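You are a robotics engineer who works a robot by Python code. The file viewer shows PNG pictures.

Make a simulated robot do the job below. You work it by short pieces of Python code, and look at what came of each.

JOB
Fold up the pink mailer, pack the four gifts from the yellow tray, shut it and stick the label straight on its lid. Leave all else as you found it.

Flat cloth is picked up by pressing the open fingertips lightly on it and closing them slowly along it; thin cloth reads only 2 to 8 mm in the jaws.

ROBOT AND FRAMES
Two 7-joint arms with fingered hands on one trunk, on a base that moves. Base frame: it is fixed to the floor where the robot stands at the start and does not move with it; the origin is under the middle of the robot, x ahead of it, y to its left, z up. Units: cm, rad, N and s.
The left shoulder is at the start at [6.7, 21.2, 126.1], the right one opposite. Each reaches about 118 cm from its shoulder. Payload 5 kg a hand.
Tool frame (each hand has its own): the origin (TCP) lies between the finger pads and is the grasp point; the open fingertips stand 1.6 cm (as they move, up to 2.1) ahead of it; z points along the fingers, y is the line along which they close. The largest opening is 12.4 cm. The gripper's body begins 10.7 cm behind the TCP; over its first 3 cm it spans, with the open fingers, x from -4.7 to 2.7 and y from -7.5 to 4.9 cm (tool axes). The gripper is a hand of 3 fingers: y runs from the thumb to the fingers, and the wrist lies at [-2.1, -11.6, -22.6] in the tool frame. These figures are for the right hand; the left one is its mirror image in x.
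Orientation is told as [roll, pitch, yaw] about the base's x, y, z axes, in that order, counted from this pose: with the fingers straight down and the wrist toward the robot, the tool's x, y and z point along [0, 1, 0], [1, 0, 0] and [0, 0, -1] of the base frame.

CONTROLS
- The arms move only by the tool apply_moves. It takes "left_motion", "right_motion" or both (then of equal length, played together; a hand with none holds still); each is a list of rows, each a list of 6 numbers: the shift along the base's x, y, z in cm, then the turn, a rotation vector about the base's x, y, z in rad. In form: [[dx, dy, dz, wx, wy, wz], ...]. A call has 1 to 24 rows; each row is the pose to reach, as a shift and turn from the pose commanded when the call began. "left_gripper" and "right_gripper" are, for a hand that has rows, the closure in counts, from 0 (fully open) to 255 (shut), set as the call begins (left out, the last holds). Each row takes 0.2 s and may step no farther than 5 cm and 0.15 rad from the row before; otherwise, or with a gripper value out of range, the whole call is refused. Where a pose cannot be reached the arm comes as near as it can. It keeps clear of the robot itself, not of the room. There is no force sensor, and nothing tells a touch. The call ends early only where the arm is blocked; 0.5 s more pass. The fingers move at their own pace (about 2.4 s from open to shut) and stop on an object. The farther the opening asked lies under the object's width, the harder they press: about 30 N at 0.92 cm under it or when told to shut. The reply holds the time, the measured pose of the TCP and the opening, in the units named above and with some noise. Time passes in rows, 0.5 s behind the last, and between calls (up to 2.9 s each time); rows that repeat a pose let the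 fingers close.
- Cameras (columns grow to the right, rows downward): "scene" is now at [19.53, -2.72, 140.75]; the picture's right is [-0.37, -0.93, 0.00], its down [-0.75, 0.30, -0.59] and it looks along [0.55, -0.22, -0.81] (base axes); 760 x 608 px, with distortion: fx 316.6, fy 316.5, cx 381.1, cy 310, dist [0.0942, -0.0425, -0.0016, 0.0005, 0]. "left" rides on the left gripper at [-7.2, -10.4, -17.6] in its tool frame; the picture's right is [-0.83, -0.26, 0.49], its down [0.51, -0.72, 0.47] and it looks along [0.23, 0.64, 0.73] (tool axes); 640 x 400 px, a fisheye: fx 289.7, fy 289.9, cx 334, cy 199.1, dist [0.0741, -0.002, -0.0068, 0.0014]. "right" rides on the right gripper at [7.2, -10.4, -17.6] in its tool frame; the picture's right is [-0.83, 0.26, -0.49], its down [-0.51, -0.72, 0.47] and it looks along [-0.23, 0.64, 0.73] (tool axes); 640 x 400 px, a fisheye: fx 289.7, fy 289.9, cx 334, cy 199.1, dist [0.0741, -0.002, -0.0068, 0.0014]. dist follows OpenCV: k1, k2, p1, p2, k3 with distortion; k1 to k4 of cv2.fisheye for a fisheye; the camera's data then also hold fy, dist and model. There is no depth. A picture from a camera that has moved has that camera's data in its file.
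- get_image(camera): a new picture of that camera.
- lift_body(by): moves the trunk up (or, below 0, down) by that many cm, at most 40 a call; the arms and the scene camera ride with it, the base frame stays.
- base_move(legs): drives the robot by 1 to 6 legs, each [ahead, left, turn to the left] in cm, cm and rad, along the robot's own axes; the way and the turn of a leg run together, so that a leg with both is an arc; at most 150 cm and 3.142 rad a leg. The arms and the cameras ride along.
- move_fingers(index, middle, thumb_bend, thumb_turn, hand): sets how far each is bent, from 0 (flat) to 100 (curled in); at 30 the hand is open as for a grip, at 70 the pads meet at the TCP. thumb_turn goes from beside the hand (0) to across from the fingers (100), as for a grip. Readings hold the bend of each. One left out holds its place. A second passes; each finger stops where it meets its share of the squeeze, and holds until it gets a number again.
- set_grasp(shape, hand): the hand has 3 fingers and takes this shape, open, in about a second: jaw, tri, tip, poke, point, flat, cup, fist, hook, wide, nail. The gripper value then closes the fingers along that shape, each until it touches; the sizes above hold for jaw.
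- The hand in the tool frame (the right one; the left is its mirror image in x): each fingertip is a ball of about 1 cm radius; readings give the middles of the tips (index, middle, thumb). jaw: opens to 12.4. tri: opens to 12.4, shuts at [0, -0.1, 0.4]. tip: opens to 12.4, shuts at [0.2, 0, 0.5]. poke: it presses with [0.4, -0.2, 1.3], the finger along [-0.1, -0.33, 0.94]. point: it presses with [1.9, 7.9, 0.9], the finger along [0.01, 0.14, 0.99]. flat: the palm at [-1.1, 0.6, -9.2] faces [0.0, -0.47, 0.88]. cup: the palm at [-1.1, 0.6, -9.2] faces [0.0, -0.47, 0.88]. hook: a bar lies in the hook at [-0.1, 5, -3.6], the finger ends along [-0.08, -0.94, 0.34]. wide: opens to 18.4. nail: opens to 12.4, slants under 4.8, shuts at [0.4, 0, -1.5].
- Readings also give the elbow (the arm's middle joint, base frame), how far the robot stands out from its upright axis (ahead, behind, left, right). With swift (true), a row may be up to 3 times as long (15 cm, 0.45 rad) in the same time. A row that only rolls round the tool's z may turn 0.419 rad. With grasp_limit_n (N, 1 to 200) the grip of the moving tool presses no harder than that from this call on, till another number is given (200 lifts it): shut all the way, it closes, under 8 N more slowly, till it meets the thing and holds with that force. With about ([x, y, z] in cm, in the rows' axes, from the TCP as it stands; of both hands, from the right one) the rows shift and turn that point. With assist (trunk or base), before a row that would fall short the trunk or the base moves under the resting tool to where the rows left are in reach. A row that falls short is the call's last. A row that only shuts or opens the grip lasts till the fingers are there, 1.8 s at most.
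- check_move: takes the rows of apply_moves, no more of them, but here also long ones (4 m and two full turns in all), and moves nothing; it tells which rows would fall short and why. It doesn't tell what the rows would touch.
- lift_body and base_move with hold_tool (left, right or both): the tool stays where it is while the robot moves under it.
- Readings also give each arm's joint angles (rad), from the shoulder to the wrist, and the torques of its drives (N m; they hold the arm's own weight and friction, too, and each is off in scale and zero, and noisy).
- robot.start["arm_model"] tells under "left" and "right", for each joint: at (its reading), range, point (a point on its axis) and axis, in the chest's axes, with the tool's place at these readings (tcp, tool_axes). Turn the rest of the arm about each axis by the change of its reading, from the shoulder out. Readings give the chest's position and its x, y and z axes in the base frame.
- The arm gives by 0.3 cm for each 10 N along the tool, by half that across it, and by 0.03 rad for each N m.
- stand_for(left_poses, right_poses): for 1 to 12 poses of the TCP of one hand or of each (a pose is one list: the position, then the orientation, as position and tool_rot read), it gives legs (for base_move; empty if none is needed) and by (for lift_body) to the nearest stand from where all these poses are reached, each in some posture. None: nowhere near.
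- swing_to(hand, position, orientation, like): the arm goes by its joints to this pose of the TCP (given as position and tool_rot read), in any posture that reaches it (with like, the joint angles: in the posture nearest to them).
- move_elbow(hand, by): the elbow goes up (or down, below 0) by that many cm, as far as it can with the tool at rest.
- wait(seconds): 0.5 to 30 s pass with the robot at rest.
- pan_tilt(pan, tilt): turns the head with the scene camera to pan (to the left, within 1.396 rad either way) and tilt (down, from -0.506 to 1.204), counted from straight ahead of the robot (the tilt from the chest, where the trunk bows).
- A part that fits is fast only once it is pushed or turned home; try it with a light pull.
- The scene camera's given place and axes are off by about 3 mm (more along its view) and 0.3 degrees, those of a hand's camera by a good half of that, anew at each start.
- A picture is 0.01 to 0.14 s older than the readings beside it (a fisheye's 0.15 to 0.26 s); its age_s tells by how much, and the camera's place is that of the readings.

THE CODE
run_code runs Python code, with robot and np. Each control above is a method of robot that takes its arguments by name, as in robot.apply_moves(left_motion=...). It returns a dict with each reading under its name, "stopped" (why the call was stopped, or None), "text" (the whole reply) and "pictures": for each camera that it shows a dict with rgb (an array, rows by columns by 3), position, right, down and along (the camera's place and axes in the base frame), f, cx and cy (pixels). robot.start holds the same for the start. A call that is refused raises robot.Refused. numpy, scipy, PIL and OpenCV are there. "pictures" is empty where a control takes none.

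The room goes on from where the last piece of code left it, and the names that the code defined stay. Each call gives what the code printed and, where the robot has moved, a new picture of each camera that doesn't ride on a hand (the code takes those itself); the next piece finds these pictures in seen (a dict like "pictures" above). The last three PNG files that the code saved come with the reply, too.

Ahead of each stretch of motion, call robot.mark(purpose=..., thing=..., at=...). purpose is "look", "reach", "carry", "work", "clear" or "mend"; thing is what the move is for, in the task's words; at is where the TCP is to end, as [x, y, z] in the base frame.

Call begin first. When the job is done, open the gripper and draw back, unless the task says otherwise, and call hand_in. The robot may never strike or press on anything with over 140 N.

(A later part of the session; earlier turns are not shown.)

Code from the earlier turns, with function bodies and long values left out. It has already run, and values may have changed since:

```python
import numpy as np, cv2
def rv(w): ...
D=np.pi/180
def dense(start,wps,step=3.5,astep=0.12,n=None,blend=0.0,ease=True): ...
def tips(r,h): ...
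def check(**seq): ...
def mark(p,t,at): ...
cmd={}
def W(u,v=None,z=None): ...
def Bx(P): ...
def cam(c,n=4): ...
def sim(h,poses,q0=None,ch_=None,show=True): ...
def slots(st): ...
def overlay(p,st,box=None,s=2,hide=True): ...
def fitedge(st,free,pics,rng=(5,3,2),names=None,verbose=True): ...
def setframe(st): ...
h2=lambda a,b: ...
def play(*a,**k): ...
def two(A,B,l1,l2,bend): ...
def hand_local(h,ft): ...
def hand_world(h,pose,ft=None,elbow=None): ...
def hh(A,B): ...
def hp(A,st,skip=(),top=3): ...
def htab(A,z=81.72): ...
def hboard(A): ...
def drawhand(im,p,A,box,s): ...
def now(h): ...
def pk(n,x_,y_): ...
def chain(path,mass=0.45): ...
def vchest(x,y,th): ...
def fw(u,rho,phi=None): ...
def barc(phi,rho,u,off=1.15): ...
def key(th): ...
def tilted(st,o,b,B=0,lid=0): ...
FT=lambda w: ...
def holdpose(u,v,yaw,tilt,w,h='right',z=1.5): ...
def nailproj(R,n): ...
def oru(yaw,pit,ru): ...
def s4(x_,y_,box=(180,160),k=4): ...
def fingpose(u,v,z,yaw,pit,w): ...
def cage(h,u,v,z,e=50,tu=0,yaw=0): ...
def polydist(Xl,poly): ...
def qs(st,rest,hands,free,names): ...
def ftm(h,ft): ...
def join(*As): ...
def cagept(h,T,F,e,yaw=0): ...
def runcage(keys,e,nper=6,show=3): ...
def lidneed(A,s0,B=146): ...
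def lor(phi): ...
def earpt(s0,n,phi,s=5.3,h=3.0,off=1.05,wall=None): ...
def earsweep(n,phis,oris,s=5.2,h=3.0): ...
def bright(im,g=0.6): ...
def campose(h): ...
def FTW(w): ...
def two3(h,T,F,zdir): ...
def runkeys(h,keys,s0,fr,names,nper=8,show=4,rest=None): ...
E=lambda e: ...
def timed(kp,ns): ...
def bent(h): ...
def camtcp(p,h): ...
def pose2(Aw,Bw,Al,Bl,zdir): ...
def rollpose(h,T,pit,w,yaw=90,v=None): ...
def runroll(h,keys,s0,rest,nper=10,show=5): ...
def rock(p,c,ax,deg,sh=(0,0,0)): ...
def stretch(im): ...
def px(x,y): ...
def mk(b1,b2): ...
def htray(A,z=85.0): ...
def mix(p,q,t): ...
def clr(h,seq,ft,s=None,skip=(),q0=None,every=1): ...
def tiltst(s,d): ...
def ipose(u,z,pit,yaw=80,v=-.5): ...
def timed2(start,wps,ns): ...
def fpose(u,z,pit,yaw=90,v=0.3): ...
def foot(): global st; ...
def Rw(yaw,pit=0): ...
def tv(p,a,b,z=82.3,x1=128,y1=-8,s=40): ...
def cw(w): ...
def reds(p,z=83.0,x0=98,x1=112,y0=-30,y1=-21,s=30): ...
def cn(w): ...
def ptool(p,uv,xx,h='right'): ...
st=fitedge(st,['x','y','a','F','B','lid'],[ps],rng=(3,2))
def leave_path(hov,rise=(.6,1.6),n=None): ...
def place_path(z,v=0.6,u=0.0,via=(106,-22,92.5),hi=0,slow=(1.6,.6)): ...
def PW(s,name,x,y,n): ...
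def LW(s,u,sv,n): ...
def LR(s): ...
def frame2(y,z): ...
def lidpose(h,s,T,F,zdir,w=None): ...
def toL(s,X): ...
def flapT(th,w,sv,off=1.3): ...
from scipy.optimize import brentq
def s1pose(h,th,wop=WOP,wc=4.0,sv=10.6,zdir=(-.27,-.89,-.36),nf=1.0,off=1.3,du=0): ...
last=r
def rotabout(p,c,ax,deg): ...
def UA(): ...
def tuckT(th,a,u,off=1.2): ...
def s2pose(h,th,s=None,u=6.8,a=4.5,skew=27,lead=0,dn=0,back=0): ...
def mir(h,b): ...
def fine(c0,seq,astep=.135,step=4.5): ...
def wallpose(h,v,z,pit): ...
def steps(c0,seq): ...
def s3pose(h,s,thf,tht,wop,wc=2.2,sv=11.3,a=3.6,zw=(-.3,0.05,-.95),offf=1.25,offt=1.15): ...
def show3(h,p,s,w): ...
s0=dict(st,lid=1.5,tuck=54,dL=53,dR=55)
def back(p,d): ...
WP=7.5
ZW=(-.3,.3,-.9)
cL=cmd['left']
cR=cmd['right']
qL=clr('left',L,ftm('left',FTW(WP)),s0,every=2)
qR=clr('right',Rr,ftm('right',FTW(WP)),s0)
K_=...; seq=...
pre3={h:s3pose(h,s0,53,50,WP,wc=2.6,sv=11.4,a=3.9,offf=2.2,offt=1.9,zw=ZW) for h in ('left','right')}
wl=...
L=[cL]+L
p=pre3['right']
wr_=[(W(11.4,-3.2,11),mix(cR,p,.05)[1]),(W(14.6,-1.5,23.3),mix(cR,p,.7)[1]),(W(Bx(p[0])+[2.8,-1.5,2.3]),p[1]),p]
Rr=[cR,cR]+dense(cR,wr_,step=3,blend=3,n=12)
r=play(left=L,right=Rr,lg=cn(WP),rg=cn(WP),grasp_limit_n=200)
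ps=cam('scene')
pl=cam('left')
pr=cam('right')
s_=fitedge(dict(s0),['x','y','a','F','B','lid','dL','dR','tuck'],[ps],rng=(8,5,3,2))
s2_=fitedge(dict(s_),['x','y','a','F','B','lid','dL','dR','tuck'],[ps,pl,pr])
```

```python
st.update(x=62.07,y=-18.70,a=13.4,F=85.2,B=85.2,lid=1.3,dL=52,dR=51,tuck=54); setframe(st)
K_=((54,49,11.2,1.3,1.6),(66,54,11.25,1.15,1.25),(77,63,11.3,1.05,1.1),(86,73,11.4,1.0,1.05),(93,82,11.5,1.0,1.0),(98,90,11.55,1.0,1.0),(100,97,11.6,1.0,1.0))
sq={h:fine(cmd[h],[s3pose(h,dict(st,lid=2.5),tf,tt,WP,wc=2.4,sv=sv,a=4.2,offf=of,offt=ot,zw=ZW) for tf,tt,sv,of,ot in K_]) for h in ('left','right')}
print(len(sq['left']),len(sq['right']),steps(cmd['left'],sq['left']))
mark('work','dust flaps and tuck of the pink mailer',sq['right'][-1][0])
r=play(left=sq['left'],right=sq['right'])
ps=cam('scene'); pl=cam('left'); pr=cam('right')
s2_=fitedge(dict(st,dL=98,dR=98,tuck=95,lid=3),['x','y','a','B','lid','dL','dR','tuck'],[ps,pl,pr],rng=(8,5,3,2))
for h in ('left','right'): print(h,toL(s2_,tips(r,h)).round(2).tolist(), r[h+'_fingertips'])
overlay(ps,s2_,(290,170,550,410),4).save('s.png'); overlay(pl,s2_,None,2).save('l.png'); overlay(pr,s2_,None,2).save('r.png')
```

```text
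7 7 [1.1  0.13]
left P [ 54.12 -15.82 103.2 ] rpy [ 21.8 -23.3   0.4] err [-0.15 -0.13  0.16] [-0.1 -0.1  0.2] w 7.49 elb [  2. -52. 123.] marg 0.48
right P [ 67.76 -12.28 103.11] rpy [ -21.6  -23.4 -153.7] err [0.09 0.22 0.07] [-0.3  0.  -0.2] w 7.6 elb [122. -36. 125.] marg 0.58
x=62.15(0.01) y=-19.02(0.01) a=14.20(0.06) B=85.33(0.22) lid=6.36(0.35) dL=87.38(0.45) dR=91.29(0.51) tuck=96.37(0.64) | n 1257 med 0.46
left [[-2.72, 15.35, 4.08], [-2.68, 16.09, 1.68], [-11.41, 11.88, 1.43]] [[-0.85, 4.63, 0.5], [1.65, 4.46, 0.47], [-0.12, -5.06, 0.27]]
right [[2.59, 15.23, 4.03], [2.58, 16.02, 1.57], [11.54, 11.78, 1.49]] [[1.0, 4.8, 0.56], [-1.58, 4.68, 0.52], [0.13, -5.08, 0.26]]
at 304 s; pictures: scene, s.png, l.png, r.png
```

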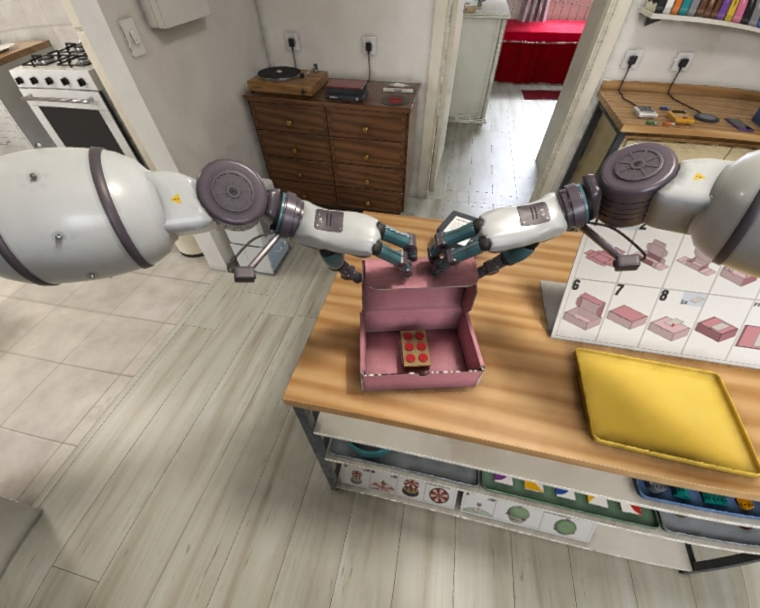

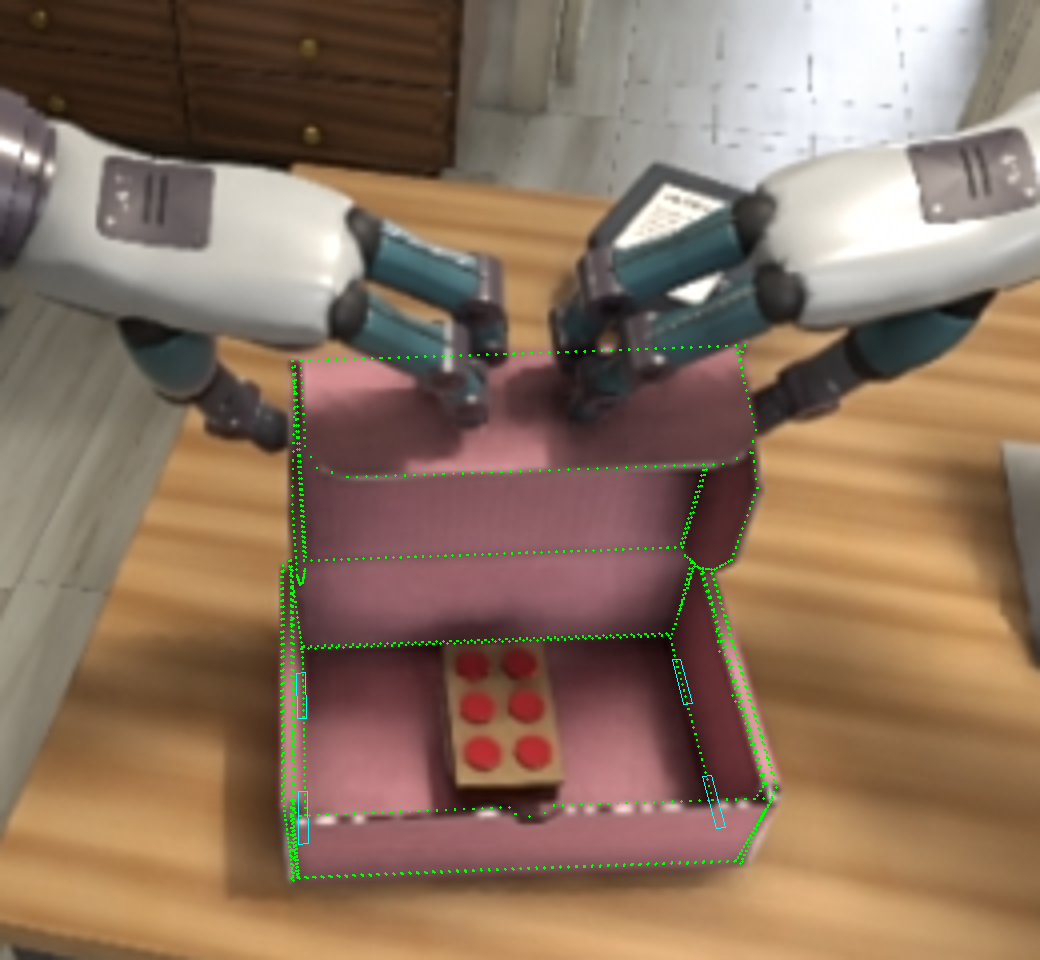

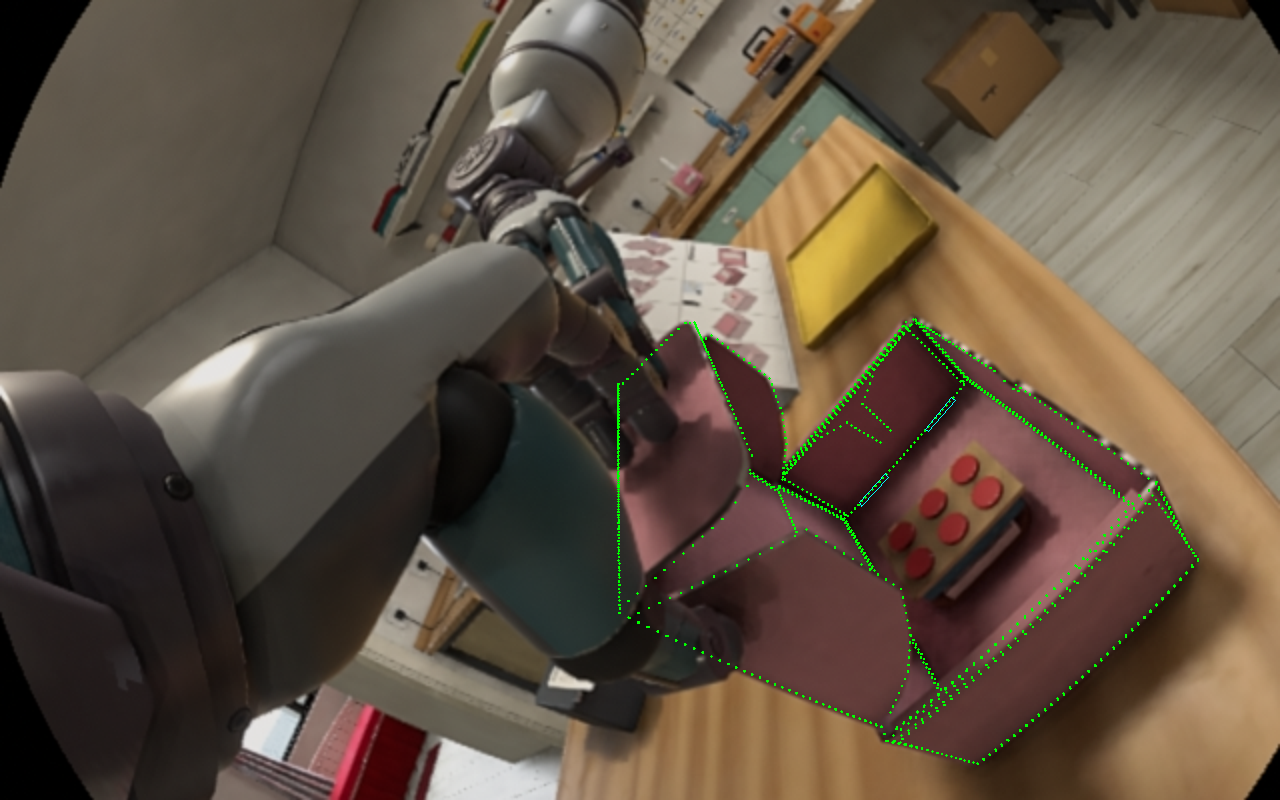

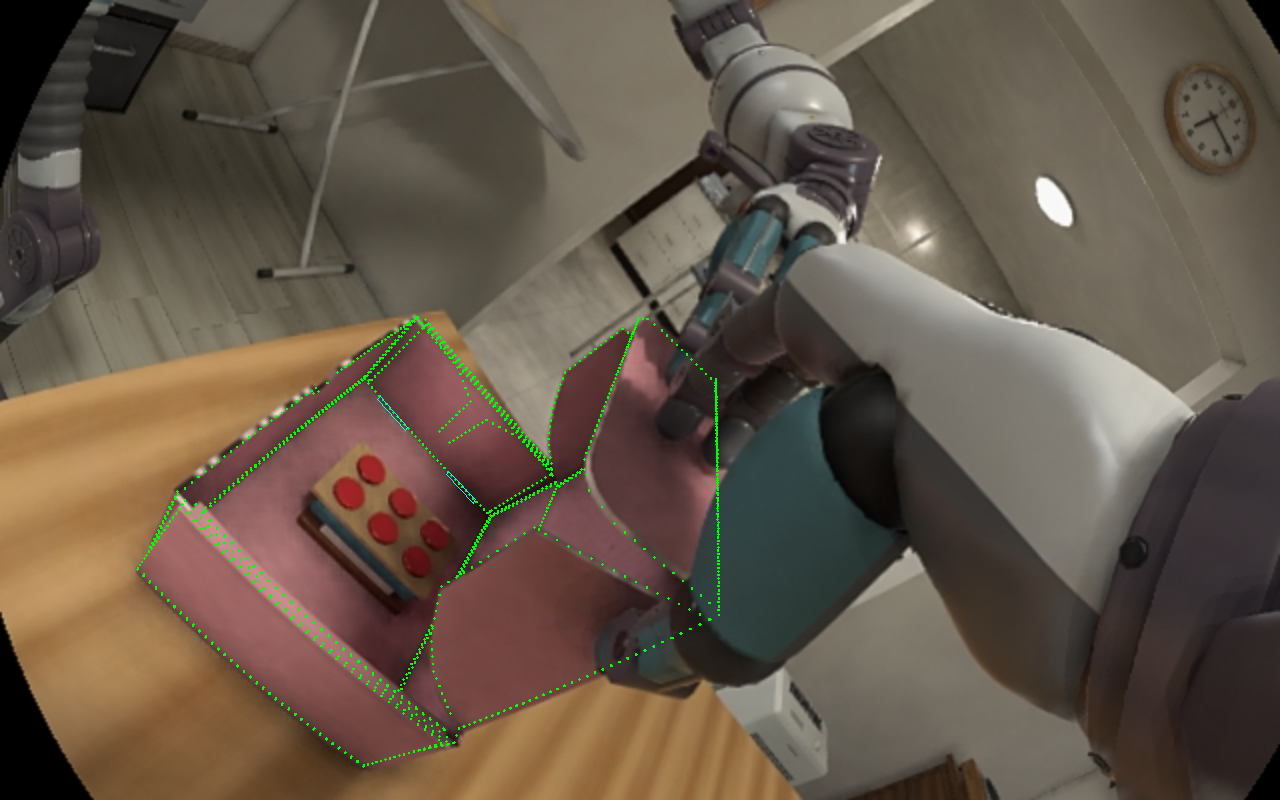

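```python
st.update(x=62.14,y=-19.0,a=13.9,B=85.3,lid=6.3,dL=89,dR=90,tuck=96.4); setframe(st)
src='''
def s4pose(h,s,T,tht,wop,a,zl,offt):
    T=np.array(T,float); d=np.hypot(wop+2.05,.37); t=tht*D
    nrm=np.array([0,np.sin(t),-np.cos(t)]); al=np.array([0,np.cos(t),np.sin(t)]); C=np.array([0,14.54,0])
    def mk(o):
        F=C+al*a+nrm*o; F[0]=T[0]-np.sqrt(max(d*d-((F-T)[1:]**2).sum(),.01)); return lidpose(h,s,T,F,zl,wop)[0]
    def g(o):
        p=mk(o); X=toL(s,p[0]+ftm(h,FTW(wop))[:2]@p[1].T); return ((X-C)@nrm).min()-offt
    return mk(brentq(g,0,4))
'''
open('lib8.py','a').write(src); exec(src)
t=96.4*D; nrm=np.array([0,np.sin(t),-np.cos(t)]); al=np.array([0,np.cos(t),np.sin(t)])
C0={}
for h in ('left','right'):
    X=toL(st,cmd[h][0]+ftm(h,FTW(WP))@cmd[h][1].T)*[1 if h=='right' else -1,1,1]; zl=mir(h,LR(st).T@cmd[h][1][:,2])
    C0[h]=(X[2],((X[:2]-[0,14.54,0])@al).mean(),((X[:2]-[0,14.54,0])@nrm).min(),zl); print(h,C0[h])
def closepose(h,l,tht=97.5,du=.2):
    T,a,o,zl=C0[h]; k=np.clip((l-6.3)/14,0,1); rho=np.interp(l,[6.3,60,80],[0,16,34])
    z=rv([-rho*D,0,0])@zl
    return s4pose(h,dict(st,lid=l),T+[-du*k,0,0],96.4+(tht-96.4)*k,WP,a+np.interp(l,[6.3,60],[0,.55]),z,o)
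for l in (6.3,20,40,60,68,74,79):
    p=closepose('right',l); show3('right',p,dict(st,lid=l,tuck=97,dL=95,dR=95),WP)
print([np.linalg.norm(closepose(h,6.3)[0]-cmd[h][0]) for h in ('left','right')])
for h in ('left','right'):
    seq=[closepose(h,l) for l in np.arange(6.3,80,6)]; o=sim(h,seq); print(o[::3,8:].round(2)); clr(h,seq,ftm(h,FTW(WP)),[dict(st,lid=l,tuck=97,dL=95,dR=95) for l in np.arange(6.3,80,6)],skip=('tuck','dL','dR','lid'),every=4)
```

```text
left (array([10.99, 11.74,  1.33]), np.float64(2.7989823116857044), np.float64(1.1208815552618308), array([-0.44, -0.86, -0.25]))
right (array([11.1 , 11.75,  1.52]), np.float64(2.84106744952672), np.float64(1.1270011465496084), array([-0.44, -0.86, -0.26]))
{'lid': 6, 'tuck': 97, 'dR': 95} [[2.6, 15.2, 4.1], [2.4, 16.0, 1.8], [11.1, 11.7, 1.5]] a [4.  1.7] [(-0.4, 'thumb', 'dR'), (0.1, 'index', 'tuck'), (0.5, 'thumb', 'lid'), (0.6, 'middle', 'tuck')] wr [27.  3. 37.]
{'lid': 20, 'tuck': 97, 'dR': 95} [[2.4, 15.1, 4.3], [2.1, 15.8, 2.0], [10.9, 11.7, 1.5]] a [4.2 1.8] [(-0.6, 'thumb', 'dR'), (0.0, 'index', 'tuck'), (0.4, 'middle', 'tuck'), (0.5, 'thumb', 'lid')] wr [27. -3. 35.]
{'lid': 40, 'tuck': 97, 'dR': 95} [[2.4, 15.1, 4.5], [2.0, 15.5, 2.2], [10.9, 11.7, 1.5]] a [4.4 2. ] [(-0.6, 'thumb', 'dR'), (0.0, 'index', 'tuck'), (0.2, 'middle', 'tuck'), (0.5, 'thumb', 'lid')] wr [ 26. -10.  32.]
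{'lid': 60, 'tuck': 97, 'dR': 95} [[2.5, 15.1, 4.7], [2.0, 15.4, 2.3], [10.9, 11.7, 1.5]] a [4.6 2.2] [(-0.6, 'thumb', 'dR'), (0.0, 'index', 'tuck'), (0.0, 'middle', 'tuck'), (0.5, 'thumb', 'lid')] wr [ 25. -16.  26.]
{'lid': 68, 'tuck': 97, 'dR': 95} [[2.6, 15.3, 4.7], [2.0, 15.4, 2.4], [10.9, 11.7, 1.5]] a [4.6 2.3] [(-0.6, 'thumb', 'dR'), (0.0, 'middle', 'tuck'), (0.3, 'index', 'tuck'), (0.5, 'thumb', 'lid')] wr [ 25. -17.  24.]
{'lid': 74, 'tuck': 97, 'dR': 95} [[2.7, 15.5, 4.7], [2.0, 15.4, 2.4], [10.9, 11.7, 1.5]] a [4.5 2.3] [(-0.6, 'thumb', 'dR'), (-0.1, 'index', 'F'), (0.0, 'middle', 'tuck'), (0.4, 'index', 'tuck')] wr [ 25. -18.  23.]
{'lid': 79, 'tuck': 97, 'dR': 95} [[2.7, 15.6, 4.7], [2.0, 15.4, 2.4], [10.9, 11.7, 1.5]] a [4.5 2.3] [(-0.8, 'index', 'F'), (-0.6, 'thumb', 'dR'), (0.0, 'middle', 'tuck'), (0.2, 'thumb', 'brR')] wr [ 24. -18.  22.]
[np.float64(3.298656274949051e-05), np.float64(2.8710914377010467e-05)]
left maxerr 0.0 min margins [0.9  1.34 0.67 0.09 0.   1.49 0.34] elbow end [  2. -58. 111.] min z 111.0
[[  2.63 -51.98 123.02   1.92   0.94  -1.63   2.03  -1.01   0.48   2.  ]
 [  1.7  -53.5  125.69   2.03   0.97  -1.82   2.21  -1.41   0.29   2.14]
 [  1.02 -55.32 121.85   1.89   1.01  -1.78   2.35  -2.22   0.31   2.61]
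 [  1.26 -58.1  114.1    1.58   1.02  -1.62   2.42  -2.72   0.43   2.66]
 [  2.16 -57.91 111.47   1.5    0.99  -1.65   2.42  -2.86   0.51   2.61]]
0 [-6.8  5.1 21.1] ik 0.0 m 0.48 3 [(10.3, 'thumb', 'brL'), (10.3, 'thumb', 'iL')] tab (18.0, 'thumb') tray (40.3, 'index') brd (36.4, 'middle')
4 [-6.6 -0.4 18.6] ik 0.0 m 0.25 3 [(8.6, 'thumb', 'brL'), (8.6, 'thumb', 'iL')] tab (16.2, 'thumb') tray (37.4, 'index') brd (36.8, 'middle')
8 [-6.6 -4.3 14.1] ik 0.0 m 0.11 3 [(5.1, 'thumb', 'brL'), (5.1, 'thumb', 'iL')] tab (12.6, 'index') tray (34.4, 'index') brd (36.6, 'middle')
12 [-6.7 -6.2  8.7] ik 0.0 m 0.0 4 [(-0.8, 'index', 'F'), (0.6, 'thumb', 'brL')] tab (6.2, 'index') tray (32.5, 'middle') brd (35.4, 'middle')
right maxerr 0.0 min margins [0.94 1.2  0.56 0.17 1.58 1.28 1.53] elbow end [128. -45. 122.] min z 122.0
[[122.43 -36.19 125.62   2.02   1.13  -1.75   1.93  -0.58   0.73   1.48]
 [125.47 -40.19 124.83   1.98   1.24  -1.75   2.12  -0.71   0.58   1.32]
 [127.67 -43.81 123.66   1.9    1.32  -1.78   2.26  -0.85   0.41   1.12]
 [128.8  -46.2  122.07   1.77   1.37  -1.8    2.33  -0.94   0.22   0.84]
 [128.18 -44.94 122.29   1.85   1.34  -2.     2.34  -1.28   0.12   0.99]]
0 [ 6.9  5.  21.1] ik 0.0 m 0.58 3 [(10.3, 'thumb', 'brR'), (10.3, 'thumb', 'iR')] tab (18.0, 'thumb') tray (26.0, 'cam') brd (14.3, 'wrist')
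4 [ 6.7 -0.5 18.6] ik 0.0 m 0.35 3 [(8.5, 'thumb', 'brR'), (8.5, 'thumb', 'iR')] tab (16.2, 'thumb') tray (20.6, 'cam') brd (20.8, 'wrist')
8 [ 6.7 -4.4 14.1] ik 0.0 m 0.2 3 [(5.0, 'thumb', 'brR'), (5.0, 'thumb', 'iR')] tab (12.6, 'index') tray (13.2, 'cam') brd (22.6, 'thumb')
12 [ 6.8 -6.2  8.5] ik 0.0 m 0.17 3 [(-0.8, 'index', 'F'), (0.4, 'thumb', 'brR')] tab (6.2, 'index') tray (7.9, 'cam') brd (21.8, 'thumb')
at 304 s; pictures: none, as the robot has not moved
```

```python
def closepose(h,l,tht=97.5,du=.2):
    T,a,o,zl=C0[h]; k=np.clip((l-6.3)/14,0,1); rho=np.interp(l,[6.3,25,60,80],[0,9,37,56])
    z=rv([-rho*D,0,0])@zl
    return s4pose(h,dict(st,lid=l),T+[-du*k,0,0],96.4+(tht-96.4)*k,WP,a+np.interp(l,[6.3,35,60],[0,.7,.9]),z,o)
for l in (6.3,20,40,60,68,74,79):
    p=closepose('right',l); show3('right',p,dict(st,lid=l,tuck=97,dL=95,dR=95),WP); print('   ',hh(hand_world('right',p,FTW(WP)),hand_world('left',closepose('left',l),ftm('left',FTW(WP)))))
SQ={}
for h in ('left','right'):
    SQ[h]=[closepose(h,l) for l in np.arange(6.3,80,6)]; o=sim(h,SQ[h]); print(o[::3,8:].round(2))
check(left=SQ['left'],right=SQ['right']);
```

```text
{'lid': 6, 'tuck': 97, 'dR': 95} [[2.6, 15.2, 4.1], [2.4, 16.0, 1.8], [11.1, 11.7, 1.5]] a [4.  1.7] [(-0.4, 'thumb', 'dR'), (0.1, 'index', 'tuck'), (0.5, 'thumb', 'lid'), (0.6, 'middle', 'tuck')] wr [27.  3. 37.]
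    (2.7, 'middle', 'middle')
{'lid': 20, 'tuck': 97, 'dR': 95} [[2.4, 15.1, 4.5], [2.1, 15.7, 2.2], [10.9, 11.7, 1.5]] a [4.4 2. ] [(-0.6, 'thumb', 'dR'), (0.0, 'index', 'tuck'), (0.3, 'middle', 'tuck'), (0.5, 'thumb', 'lid')] wr [26. -2. 36.]
    (2.0, 'middle', 'middle')
{'lid': 40, 'tuck': 97, 'dR': 95} [[2.6, 15.2, 4.9], [2.0, 15.3, 2.6], [10.9, 11.7, 1.5]] a [4.7 2.4] [(-0.6, 'thumb', 'dR'), (0.0, 'middle', 'tuck'), (0.2, 'index', 'tuck'), (0.5, 'thumb', 'lid')] wr [25. -7. 34.]
    (1.7, 'middle', 'middle')
{'lid': 60, 'tuck': 97, 'dR': 95} [[2.9, 15.7, 5.0], [2.0, 15.3, 2.8], [10.9, 11.7, 1.5]] a [4.8 2.7] [(-0.6, 'thumb', 'dR'), (0.0, 'middle', 'tuck'), (0.4, 'thumb', 'lid'), (0.6, 'index', 'tuck')] wr [ 24. -11.  31.]
    (1.6, 'middle', 'middle')
{'lid': 68, 'tuck': 97, 'dR': 95} [[3.0, 15.9, 5.0], [2.0, 15.3, 2.9], [10.9, 11.7, 1.5]] a [4.8 2.7] [(-0.6, 'thumb', 'dR'), (0.0, 'middle', 'tuck'), (0.3, 'thumb', 'lid'), (0.9, 'index', 'tuck')] wr [ 23. -12.  30.]
    (1.5, 'middle', 'middle')
{'lid': 74, 'tuck': 97, 'dR': 95} [[3.0, 16.1, 4.9], [2.0, 15.3, 2.9], [10.9, 11.7, 1.5]] a [4.7 2.8] [(-0.6, 'thumb', 'dR'), (0.0, 'middle', 'tuck'), (0.1, 'index', 'F'), (0.2, 'thumb', 'lid')] wr [ 22. -13.  29.]
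    (1.4, 'middle', 'middle')
{'lid': 79, 'tuck': 97, 'dR': 95} [[3.1, 16.2, 4.9], [2.0, 15.3, 3.0], [10.9, 11.7, 1.5]] a [4.7 2.8] [(-0.6, 'thumb', 'dR'), (-0.2, 'index', 'F'), (0.0, 'middle', 'tuck'), (0.2, 'middle', 'F')] wr [ 22. -14.  28.]
    (1.4, 'middle', 'middle')
left maxerr 0.0 min margins [0.91 1.29 0.67 0.14 0.52 1.41 0.45] elbow end [  4. -51. 120.] min z 120.0
[[  2.63 -51.98 123.02   1.92   0.94  -1.63   2.03  -1.01   0.48   2.  ]
 [  1.93 -53.08 124.97   2.     0.96  -1.76   2.18  -1.3    0.37   2.05]
 [  2.2  -52.56 126.4    2.06   0.95  -1.88   2.28  -1.65   0.35   2.24]
 [  2.58 -51.97 123.95   1.98   0.93  -1.88   2.35  -2.07   0.44   2.45]
 [  3.72 -50.63 120.26   1.87   0.89  -1.86   2.38  -2.35   0.59   2.55]]
right maxerr 0.0 min margins [0.94 1.29 0.55 0.19 1.34 1.28 1.46] elbow end [126. -41. 125.] min z 125.0
[[122.43 -36.19 125.62   2.02   1.13  -1.75   1.93  -0.58   0.73   1.48]
 [124.86 -39.31 125.24   2.01   1.22  -1.76   2.09  -0.72   0.64   1.35]
 [125.99 -40.95 125.15   2.01   1.26  -1.82   2.2   -0.9    0.59   1.32]
 [126.54 -41.82 124.81   2.01   1.28  -1.91   2.28  -1.14   0.51   1.34]
 [125.94 -40.9  124.57   2.02   1.25  -2.01   2.33  -1.52   0.44   1.54]]
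every row is in reach
left fingertips at the last pose, as now bent (base frame): [[61.2, -28.6, 89.0], [62.0, -26.9, 90.6], [52.2, -25.4, 91.2]]
right fingertips at the last pose, as now bent (base frame): [[67.2, -27.0, 88.9], [65.9, -25.8, 90.6], [73.6, -20.0, 91.0]]
at 304 s; pictures: scene
```

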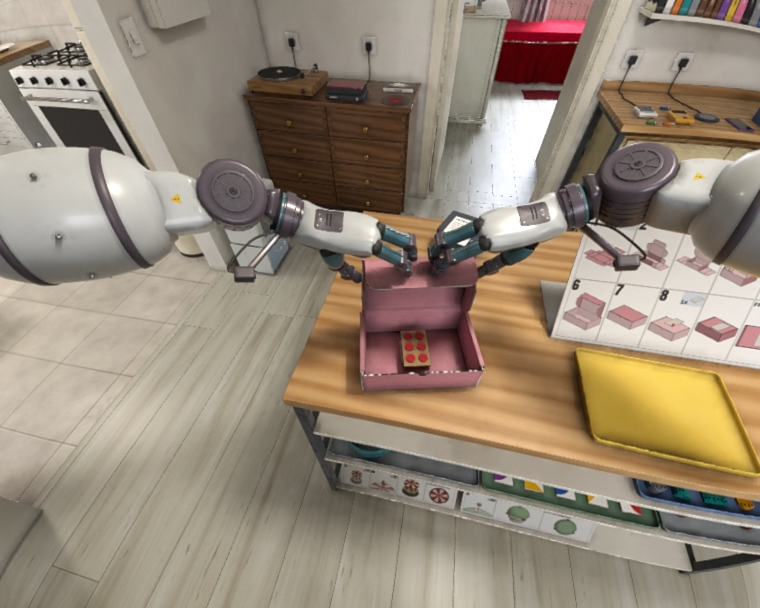

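```python
ls=(9,13,18,24,30)
sq={h:[closepose(h,l) for l in ls] for h in ('left','right')}
print(steps(cmd['left'],sq['left']))
mark('work','lid of the pink mailer',closepose('right',74)[0])
r=play(left=sq['left'],right=sq['right'])
ps=cam('scene'); pl=cam('left'); pr=cam('right')
s2_=fitedge(dict(st,dL=94,dR=94,tuck=96,lid=29),['x','y','a','B','lid','dL','dR','tuck'],[ps,pl,pr],rng=(8,5,3,2))
for h in ('left','right'): print(h,toL(s2_,tips(r,h)).round(2).tolist(), r[h+'_fingertips'])
overlay(ps,s2_,(290,170,550,410),4).save('s.png'); overlay(pl,s2_,None,2).save('l.png'); overlay(pr,s2_,None,2).save('r.png')
```

```text
[1.54 0.08]
left P [ 55.55 -21.33 100.72] rpy [ 35.1 -12.9 -10.1] err [-0.24 -0.35  0.22] [ 0.2 -0.2  0.1] w 7.47 elb [  2. -54. 126.] marg 0.29
right P [ 68.89 -17.99 100.75] rpy [ -35.1  -13.3 -143.2] err [ 0.1  -0.12  0.3 ] [ 0.1  0.2 -0.4] w 7.61 elb [125. -40. 125.] marg 0.38
x=62.20(0.01) y=-18.98(0.01) a=14.05(0.09) B=89.94(0.39) lid=24.25(0.58) dL=94.14(0.59) dR=95.60(0.68) tuck=101.83(0.74) | n 918 med 0.5
left [[-2.97, 15.0, 4.6], [-2.36, 15.62, 2.3], [-11.43, 11.81, 1.14]] [[-0.89, 4.57, 0.46], [1.56, 4.72, 0.33], [0.0, -5.07, 0.25]]
right [[2.64, 14.94, 4.4], [2.12, 15.56, 2.12], [11.31, 11.76, 1.25]] [[0.83, 4.5, 0.52], [-1.58, 4.63, 0.37], [0.05, -5.22, 0.29]]
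at 306 s; pictures: scene, s.png, l.png, r.png
```

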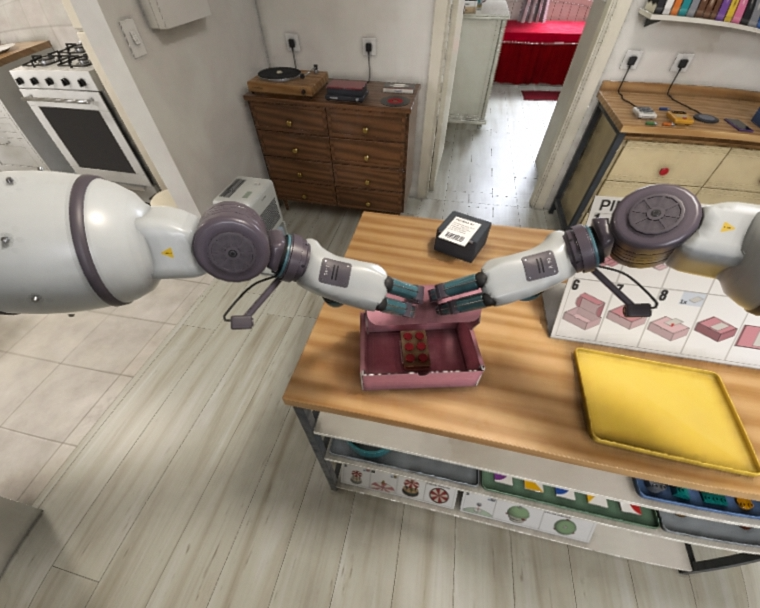

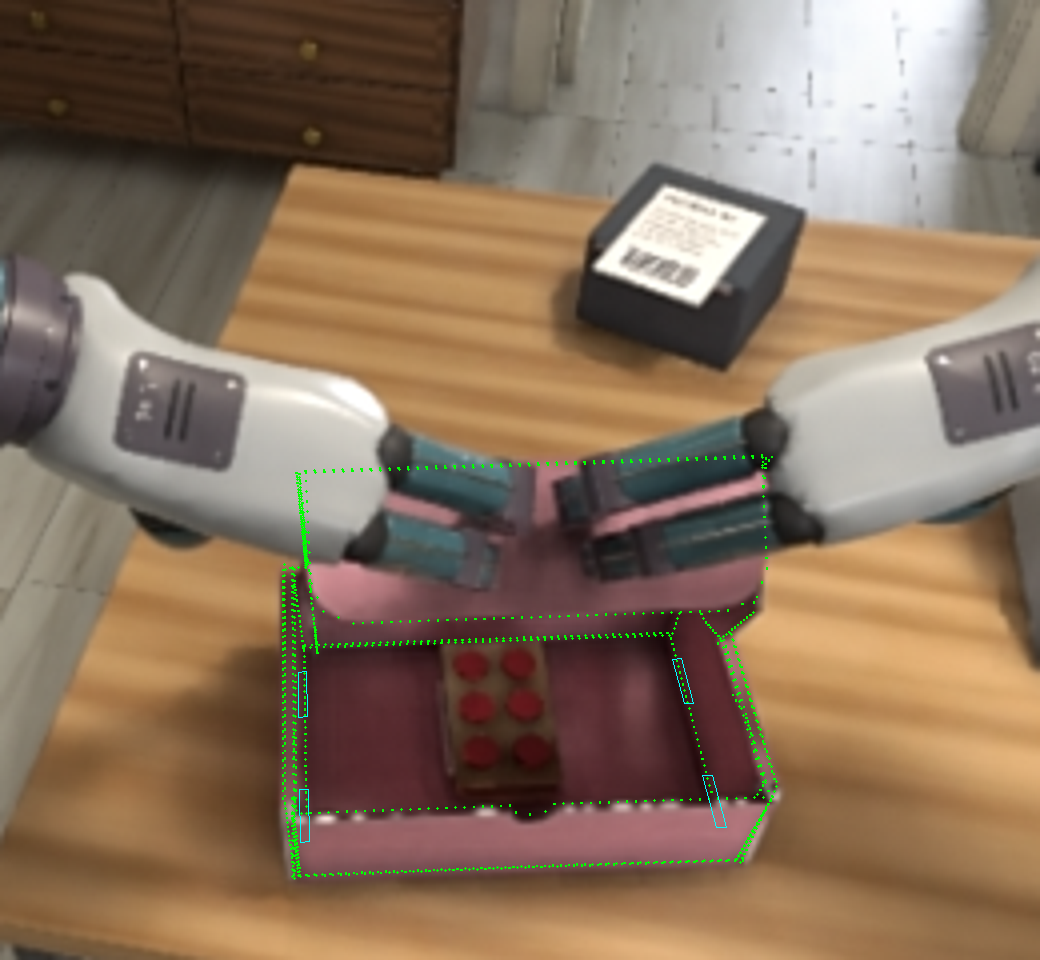

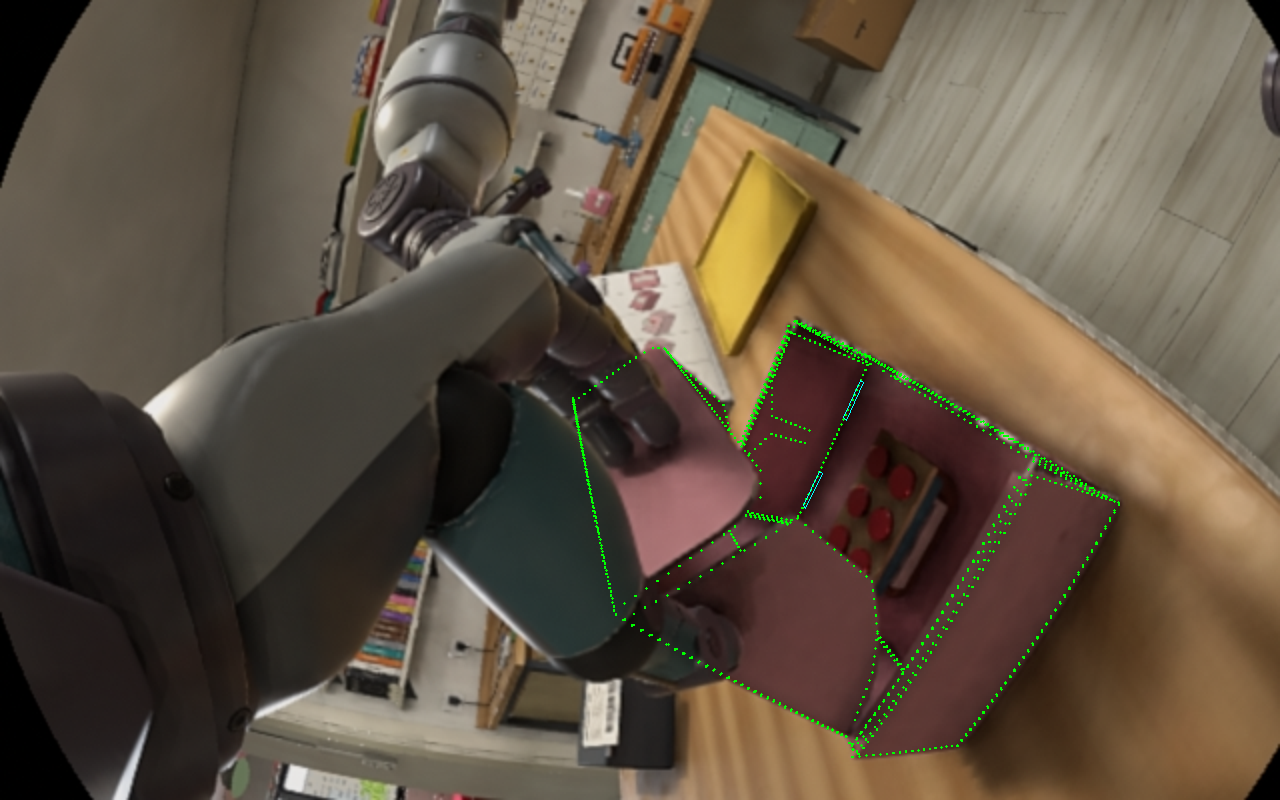

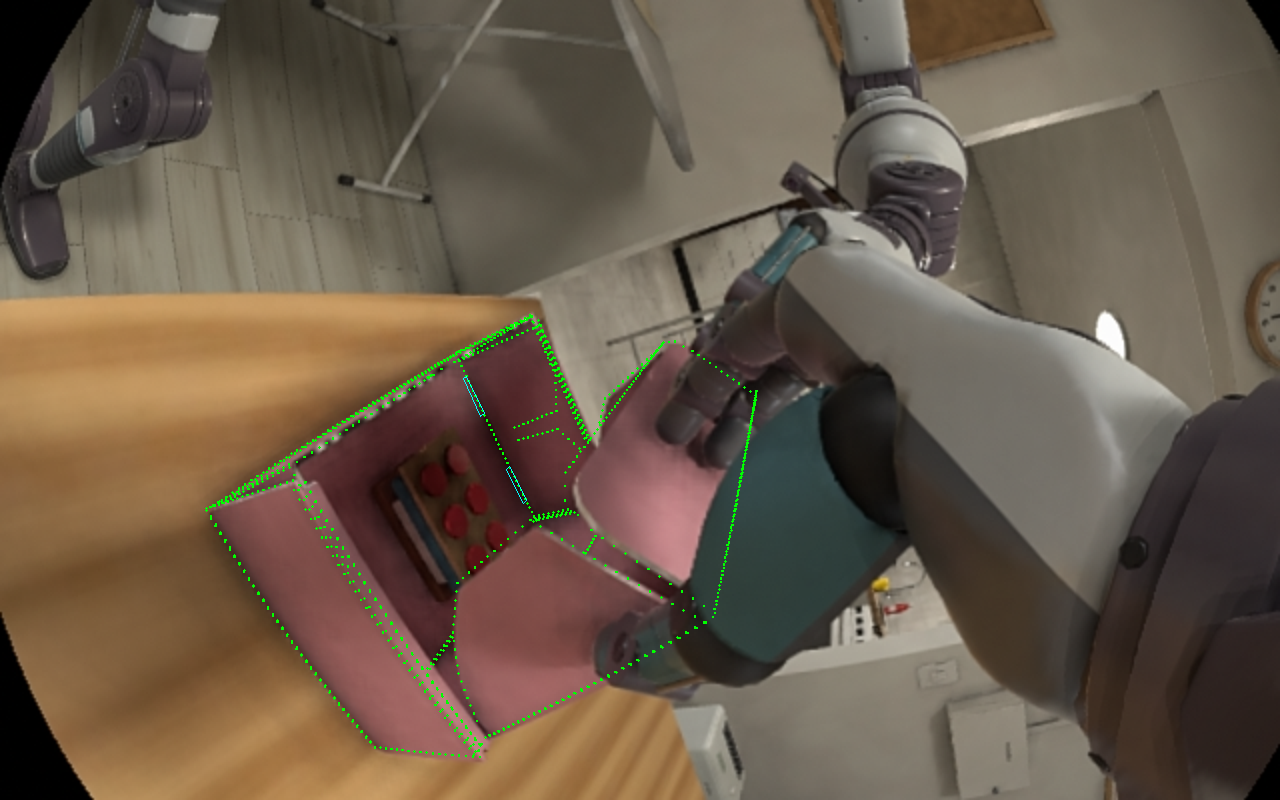

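```python
st.update(x=62.18,y=-18.98,a=13.9,B=89.7,lid=24.5,dL=94,dR=95,tuck=101.5); setframe(st)
TH=101.5; t=TH*D; nrm=np.array([0,np.sin(t),-np.cos(t)]); al=np.array([0,np.cos(t),np.sin(t)]); L0=24.5
for h in ('left','right'):
    X=toL(st,cmd[h][0]+ftm(h,FTW(WP))@cmd[h][1].T)*[1 if h=='right' else -1,1,1]; zl=mir(h,LR(st).T@cmd[h][1][:,2])
    C0[h]=(X[2],((X[:2]-[0,14.54,0])@al).mean(),((X[:2]-[0,14.54,0])@nrm).min(),zl); print(h,C0[h],X.round(1).tolist())
def closepose(h,l):
    T,a,o,zl=C0[h]; rho=np.interp(l,[L0,35,60,75],[0,2,14,27])
    return s4pose(h,dict(st,lid=l),T+[0,0,np.interp(l,[L0,45],[0,.25])],TH,WP,a+np.interp(l,[L0,45],[0,.2]),rv([-rho*D,0,0])@zl,o)
for l in (L0,35,45,55,63,70,74):
    p=closepose('right',l); show3('right',p,dict(st,lid=l),WP); print('   ',hh(hand_world('right',p,FTW(WP)),hand_world('left',closepose('left',l),ftm('left',FTW(WP)))),'tip',Bx(PW(dict(st,lid=l),'tuck',0,36.04,-.2)).round(2))
for h in ('left','right'):
    SQ[h]=[closepose(h,l) for l in np.arange(L0,75,6)]; o=sim(h,SQ[h]); print(o[::2,8:].round(2))
check(left=SQ['left'],right=SQ['right']); print(Bx(PW(st,'F',5,-14.7,0)))
```

```text
left (array([10.84, 11.46,  1.06]), np.float64(3.157753943345913), np.float64(1.0254122243903618), array([-0.4 , -0.91, -0.08])) [[2.5, 14.7, 4.5], [2.0, 15.1, 2.2], [10.8, 11.5, 1.1]]
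right (array([10.86, 11.47,  1.25]), np.float64(3.199564198692542), np.float64(1.0296164213362062), array([-0.4 , -0.91, -0.09])) [[2.4, 14.7, 4.5], [2.0, 15.1, 2.2], [10.9, 11.5, 1.3]]
{'lid': 24, 'tuck': 102, 'dR': 95} [[2.4, 14.7, 4.5], [2.0, 15.1, 2.2], [10.9, 11.5, 1.3]] a [4.4 2. ] [(-0.7, 'thumb', 'dR'), (-0.1, 'middle', 'tuck'), (-0.0, 'index', 'tuck'), (0.2, 'thumb', 'lid')] wr [26. -5. 35.]
    (1.8, 'middle', 'middle') tip [ 0.   -4.07 16.58]
{'lid': 35, 'tuck': 102, 'dR': 95} [[2.5, 14.8, 4.6], [1.9, 15.1, 2.3], [10.9, 11.5, 1.4]] a [4.5 2.1] [(-0.7, 'thumb', 'dR'), (-0.1, 'middle', 'tuck'), (0.1, 'index', 'tuck'), (0.3, 'thumb', 'lid')] wr [25. -9. 33.]
    (1.8, 'middle', 'middle') tip [ 0.   -5.59 14.32]
{'lid': 45, 'tuck': 102, 'dR': 95} [[2.5, 14.9, 4.7], [1.9, 15.1, 2.4], [10.9, 11.5, 1.5]] a [4.6 2.2] [(-0.7, 'thumb', 'dR'), (-0.1, 'middle', 'tuck'), (0.2, 'index', 'tuck'), (0.4, 'thumb', 'lid')] wr [ 25. -12.  31.]
    (1.7, 'middle', 'middle') tip [ 0.   -6.63 11.94]
{'lid': 55, 'tuck': 102, 'dR': 95} [[2.6, 15.1, 4.7], [1.9, 15.1, 2.4], [10.9, 11.5, 1.5]] a [4.5 2.3] [(-0.7, 'thumb', 'dR'), (-0.1, 'middle', 'tuck'), (0.4, 'index', 'tuck'), (0.4, 'thumb', 'lid')] wr [ 25. -15.  28.]
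    (1.7, 'middle', 'middle') tip [-0.   -7.23  9.42]
{'lid': 63, 'tuck': 102, 'dR': 95} [[2.7, 15.2, 4.7], [1.9, 15.1, 2.5], [10.9, 11.5, 1.5]] a [4.5 2.3] [(-0.7, 'thumb', 'dR'), (-0.1, 'middle', 'tuck'), (0.4, 'thumb', 'lid'), (0.5, 'index', 'tuck')] wr [ 25. -16.  26.]
    (1.7, 'middle', 'middle') tip [ 0.   -7.4   7.35]
{'lid': 70, 'tuck': 102, 'dR': 95} [[2.7, 15.4, 4.7], [1.9, 15.1, 2.5], [10.9, 11.5, 1.5]] a [4.5 2.3] [(-0.7, 'thumb', 'dR'), (-0.1, 'middle', 'tuck'), (-0.0, 'index', 'F'), (0.4, 'thumb', 'lid')] wr [ 24. -17.  25.]
    (1.6, 'middle', 'middle') tip [ 0.   -7.31  5.54]
{'lid': 74, 'tuck': 102, 'dR': 95} [[2.8, 15.5, 4.7], [1.9, 15.1, 2.5], [10.9, 11.5, 1.5]] a [4.4 2.4] [(-0.7, 'thumb', 'dR'), (-0.3, 'index', 'F'), (-0.1, 'middle', 'tuck'), (0.3, 'thumb', 'brR')] wr [ 24. -18.  24.]
    (1.6, 'middle', 'middle') tip [ 0.   -7.16  4.51]
left maxerr 0.0 min margins [0.92 1.36 0.7  0.1  0.16 1.47 0.39] elbow end [  2. -56. 114.] min z 114.0
[[  2.03 -53.09 125.44   2.02   0.96  -1.8    2.21  -1.41   0.37   2.1 ]
 [  1.57 -54.01 124.71   2.     0.98  -1.86   2.32  -1.97   0.31   2.46]
 [  1.33 -55.26 120.29   1.83   1.    -1.77   2.38  -2.31   0.38   2.58]
 [  1.55 -56.36 116.27   1.68   1.    -1.71   2.41  -2.57   0.46   2.61]
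 [  2.25 -56.06 114.11   1.62   0.97  -1.71   2.42  -2.7    0.53   2.59]]
right maxerr 0.0 min margins [0.97 1.22 0.58 0.17 1.45 1.38 1.66] elbow end [128. -45. 123.] min z 123.0
[[125.22 -40.04 125.13   2.     1.23  -1.77   2.13  -0.79   0.63   1.34]
 [126.98 -42.81 124.27   1.95   1.3   -1.79   2.23  -0.89   0.49   1.23]
 [127.86 -44.41 123.59   1.9    1.33  -1.83   2.29  -1.     0.39   1.14]
 [128.3  -45.3  122.88   1.86   1.35  -1.88   2.33  -1.13   0.29   1.07]
 [127.89 -44.56 122.84   1.89   1.33  -1.98   2.34  -1.42   0.22   1.23]]
every row is in reach
left fingertips at the last pose, as now bent (base frame): [[61.5, -28.3, 89.4], [62.1, -27.2, 91.3], [52.3, -25.5, 91.4]]
right fingertips at the last pose, as now bent (base frame): [[67.2, -26.6, 89.4], [65.9, -26.1, 91.4], [74.0, -20.1, 91.3]]
[ 5.   -7.94  7.18]
at 306 s; pictures: scene
```

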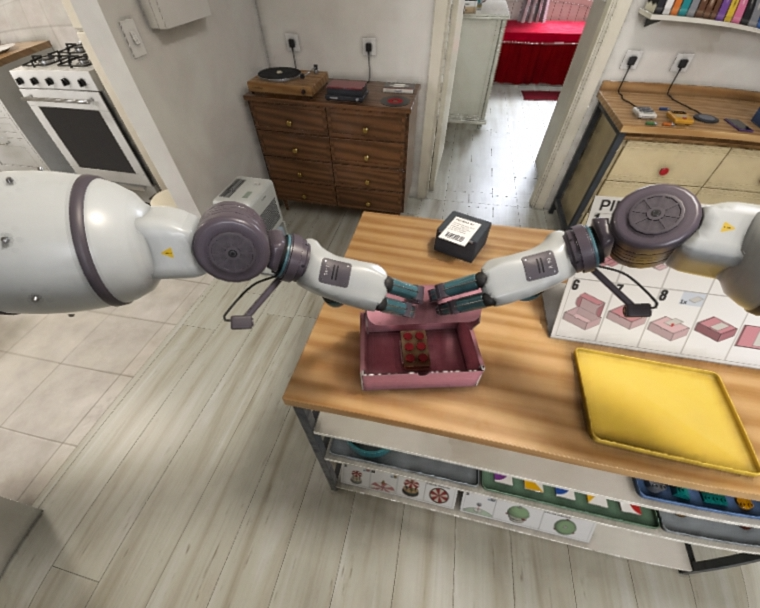

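```python
def closepose(h,l):
    T,a,o,zl=C0[h]; rho=np.interp(l,[L0,35,60,75],[0,3.5,20,35])
    return s4pose(h,dict(st,lid=l),T+[0,0,np.interp(l,[L0,45],[0,.25])],TH,WP,a+np.interp(l,[L0,45],[0,.25]),rv([-rho*D,0,0])@zl,o)
ls=(29,35,41,47,53,58)
sq={h:[closepose(h,l) for l in ls] for h in ('left','right')}
r=play(left=sq['left'],right=sq['right'])
ps=cam('scene'); pl=cam('left'); pr=cam('right')
s2_=fitedge(dict(st,dL=94,dR=94,tuck=100,lid=57),['x','y','a','F','B','lid','dL','dR','tuck'],[ps,pl,pr],rng=(8,5,3,2))
for h in ('left','right'): print(h,toL(s2_,tips(r,h)).round(2).tolist(), r[h+'_fingertips'],r[h+'_joint angles'])
print('tip',Bx(PW(s2_,'tuck',0,36.04,-.2)).round(2),Bx(PW(s2_,'F',5,-14.7,0)))
overlay(ps,s2_,(320,260,520,410),5).save('s.png'); overlay(pl,s2_,(260,120,640,400),3).save('l.png'); overlay(pr,s2_,(30,120,410,400),3).save('r.png')
```

```text
left P [ 56.66 -26.32  94.3 ] rpy [ 48.5   0.9 -15.2] err [-0.32 -0.29  0.07] [-0.2 -0.1 -0. ] w 7.54 elb [  2. -55. 119.] marg 0.11
right P [ 70.04 -22.84  94.39] rpy [ -48.9    0.1 -137.3] err [-0.05  0.02  0.26] [-0.1  0.1  0.3] w 7.54 elb [128. -44. 124.] marg 0.2
x=62.00(0.02) y=-18.19(0.02) a=14.87(0.07) F=85.86(0.27) B=93.64(0.24) lid=57.20(0.34) dL=128.59(1.95) dR=92.97(1.06) tuck=103.90(0.50) | n 639 med 0.31
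left [[-3.43, 15.96, 4.05], [-2.51, 15.82, 1.77], [-11.73, 11.76, 0.78]] [[-0.89, 4.57, 0.46], [1.56, 4.72, 0.33], [-0.14, -5.26, 0.31]] [1.812, 0.99, -1.772, 2.4, -2.339, 0.45, 2.539]
right [[2.85, 15.8, 3.71], [1.86, 15.72, 1.54], [11.21, 12.03, 0.81]] [[0.77, 4.29, 0.49], [-1.58, 4.63, 0.37], [0.1, -5.3, 0.24]] [1.977, 1.321, -1.932, 2.316, -1.124, 0.382, 1.197]
tip [ 0.15 -6.8   7.74] [ 5.15 -6.96  7.19]
at 308 s; pictures: scene, s.png, l.png, r.png
```

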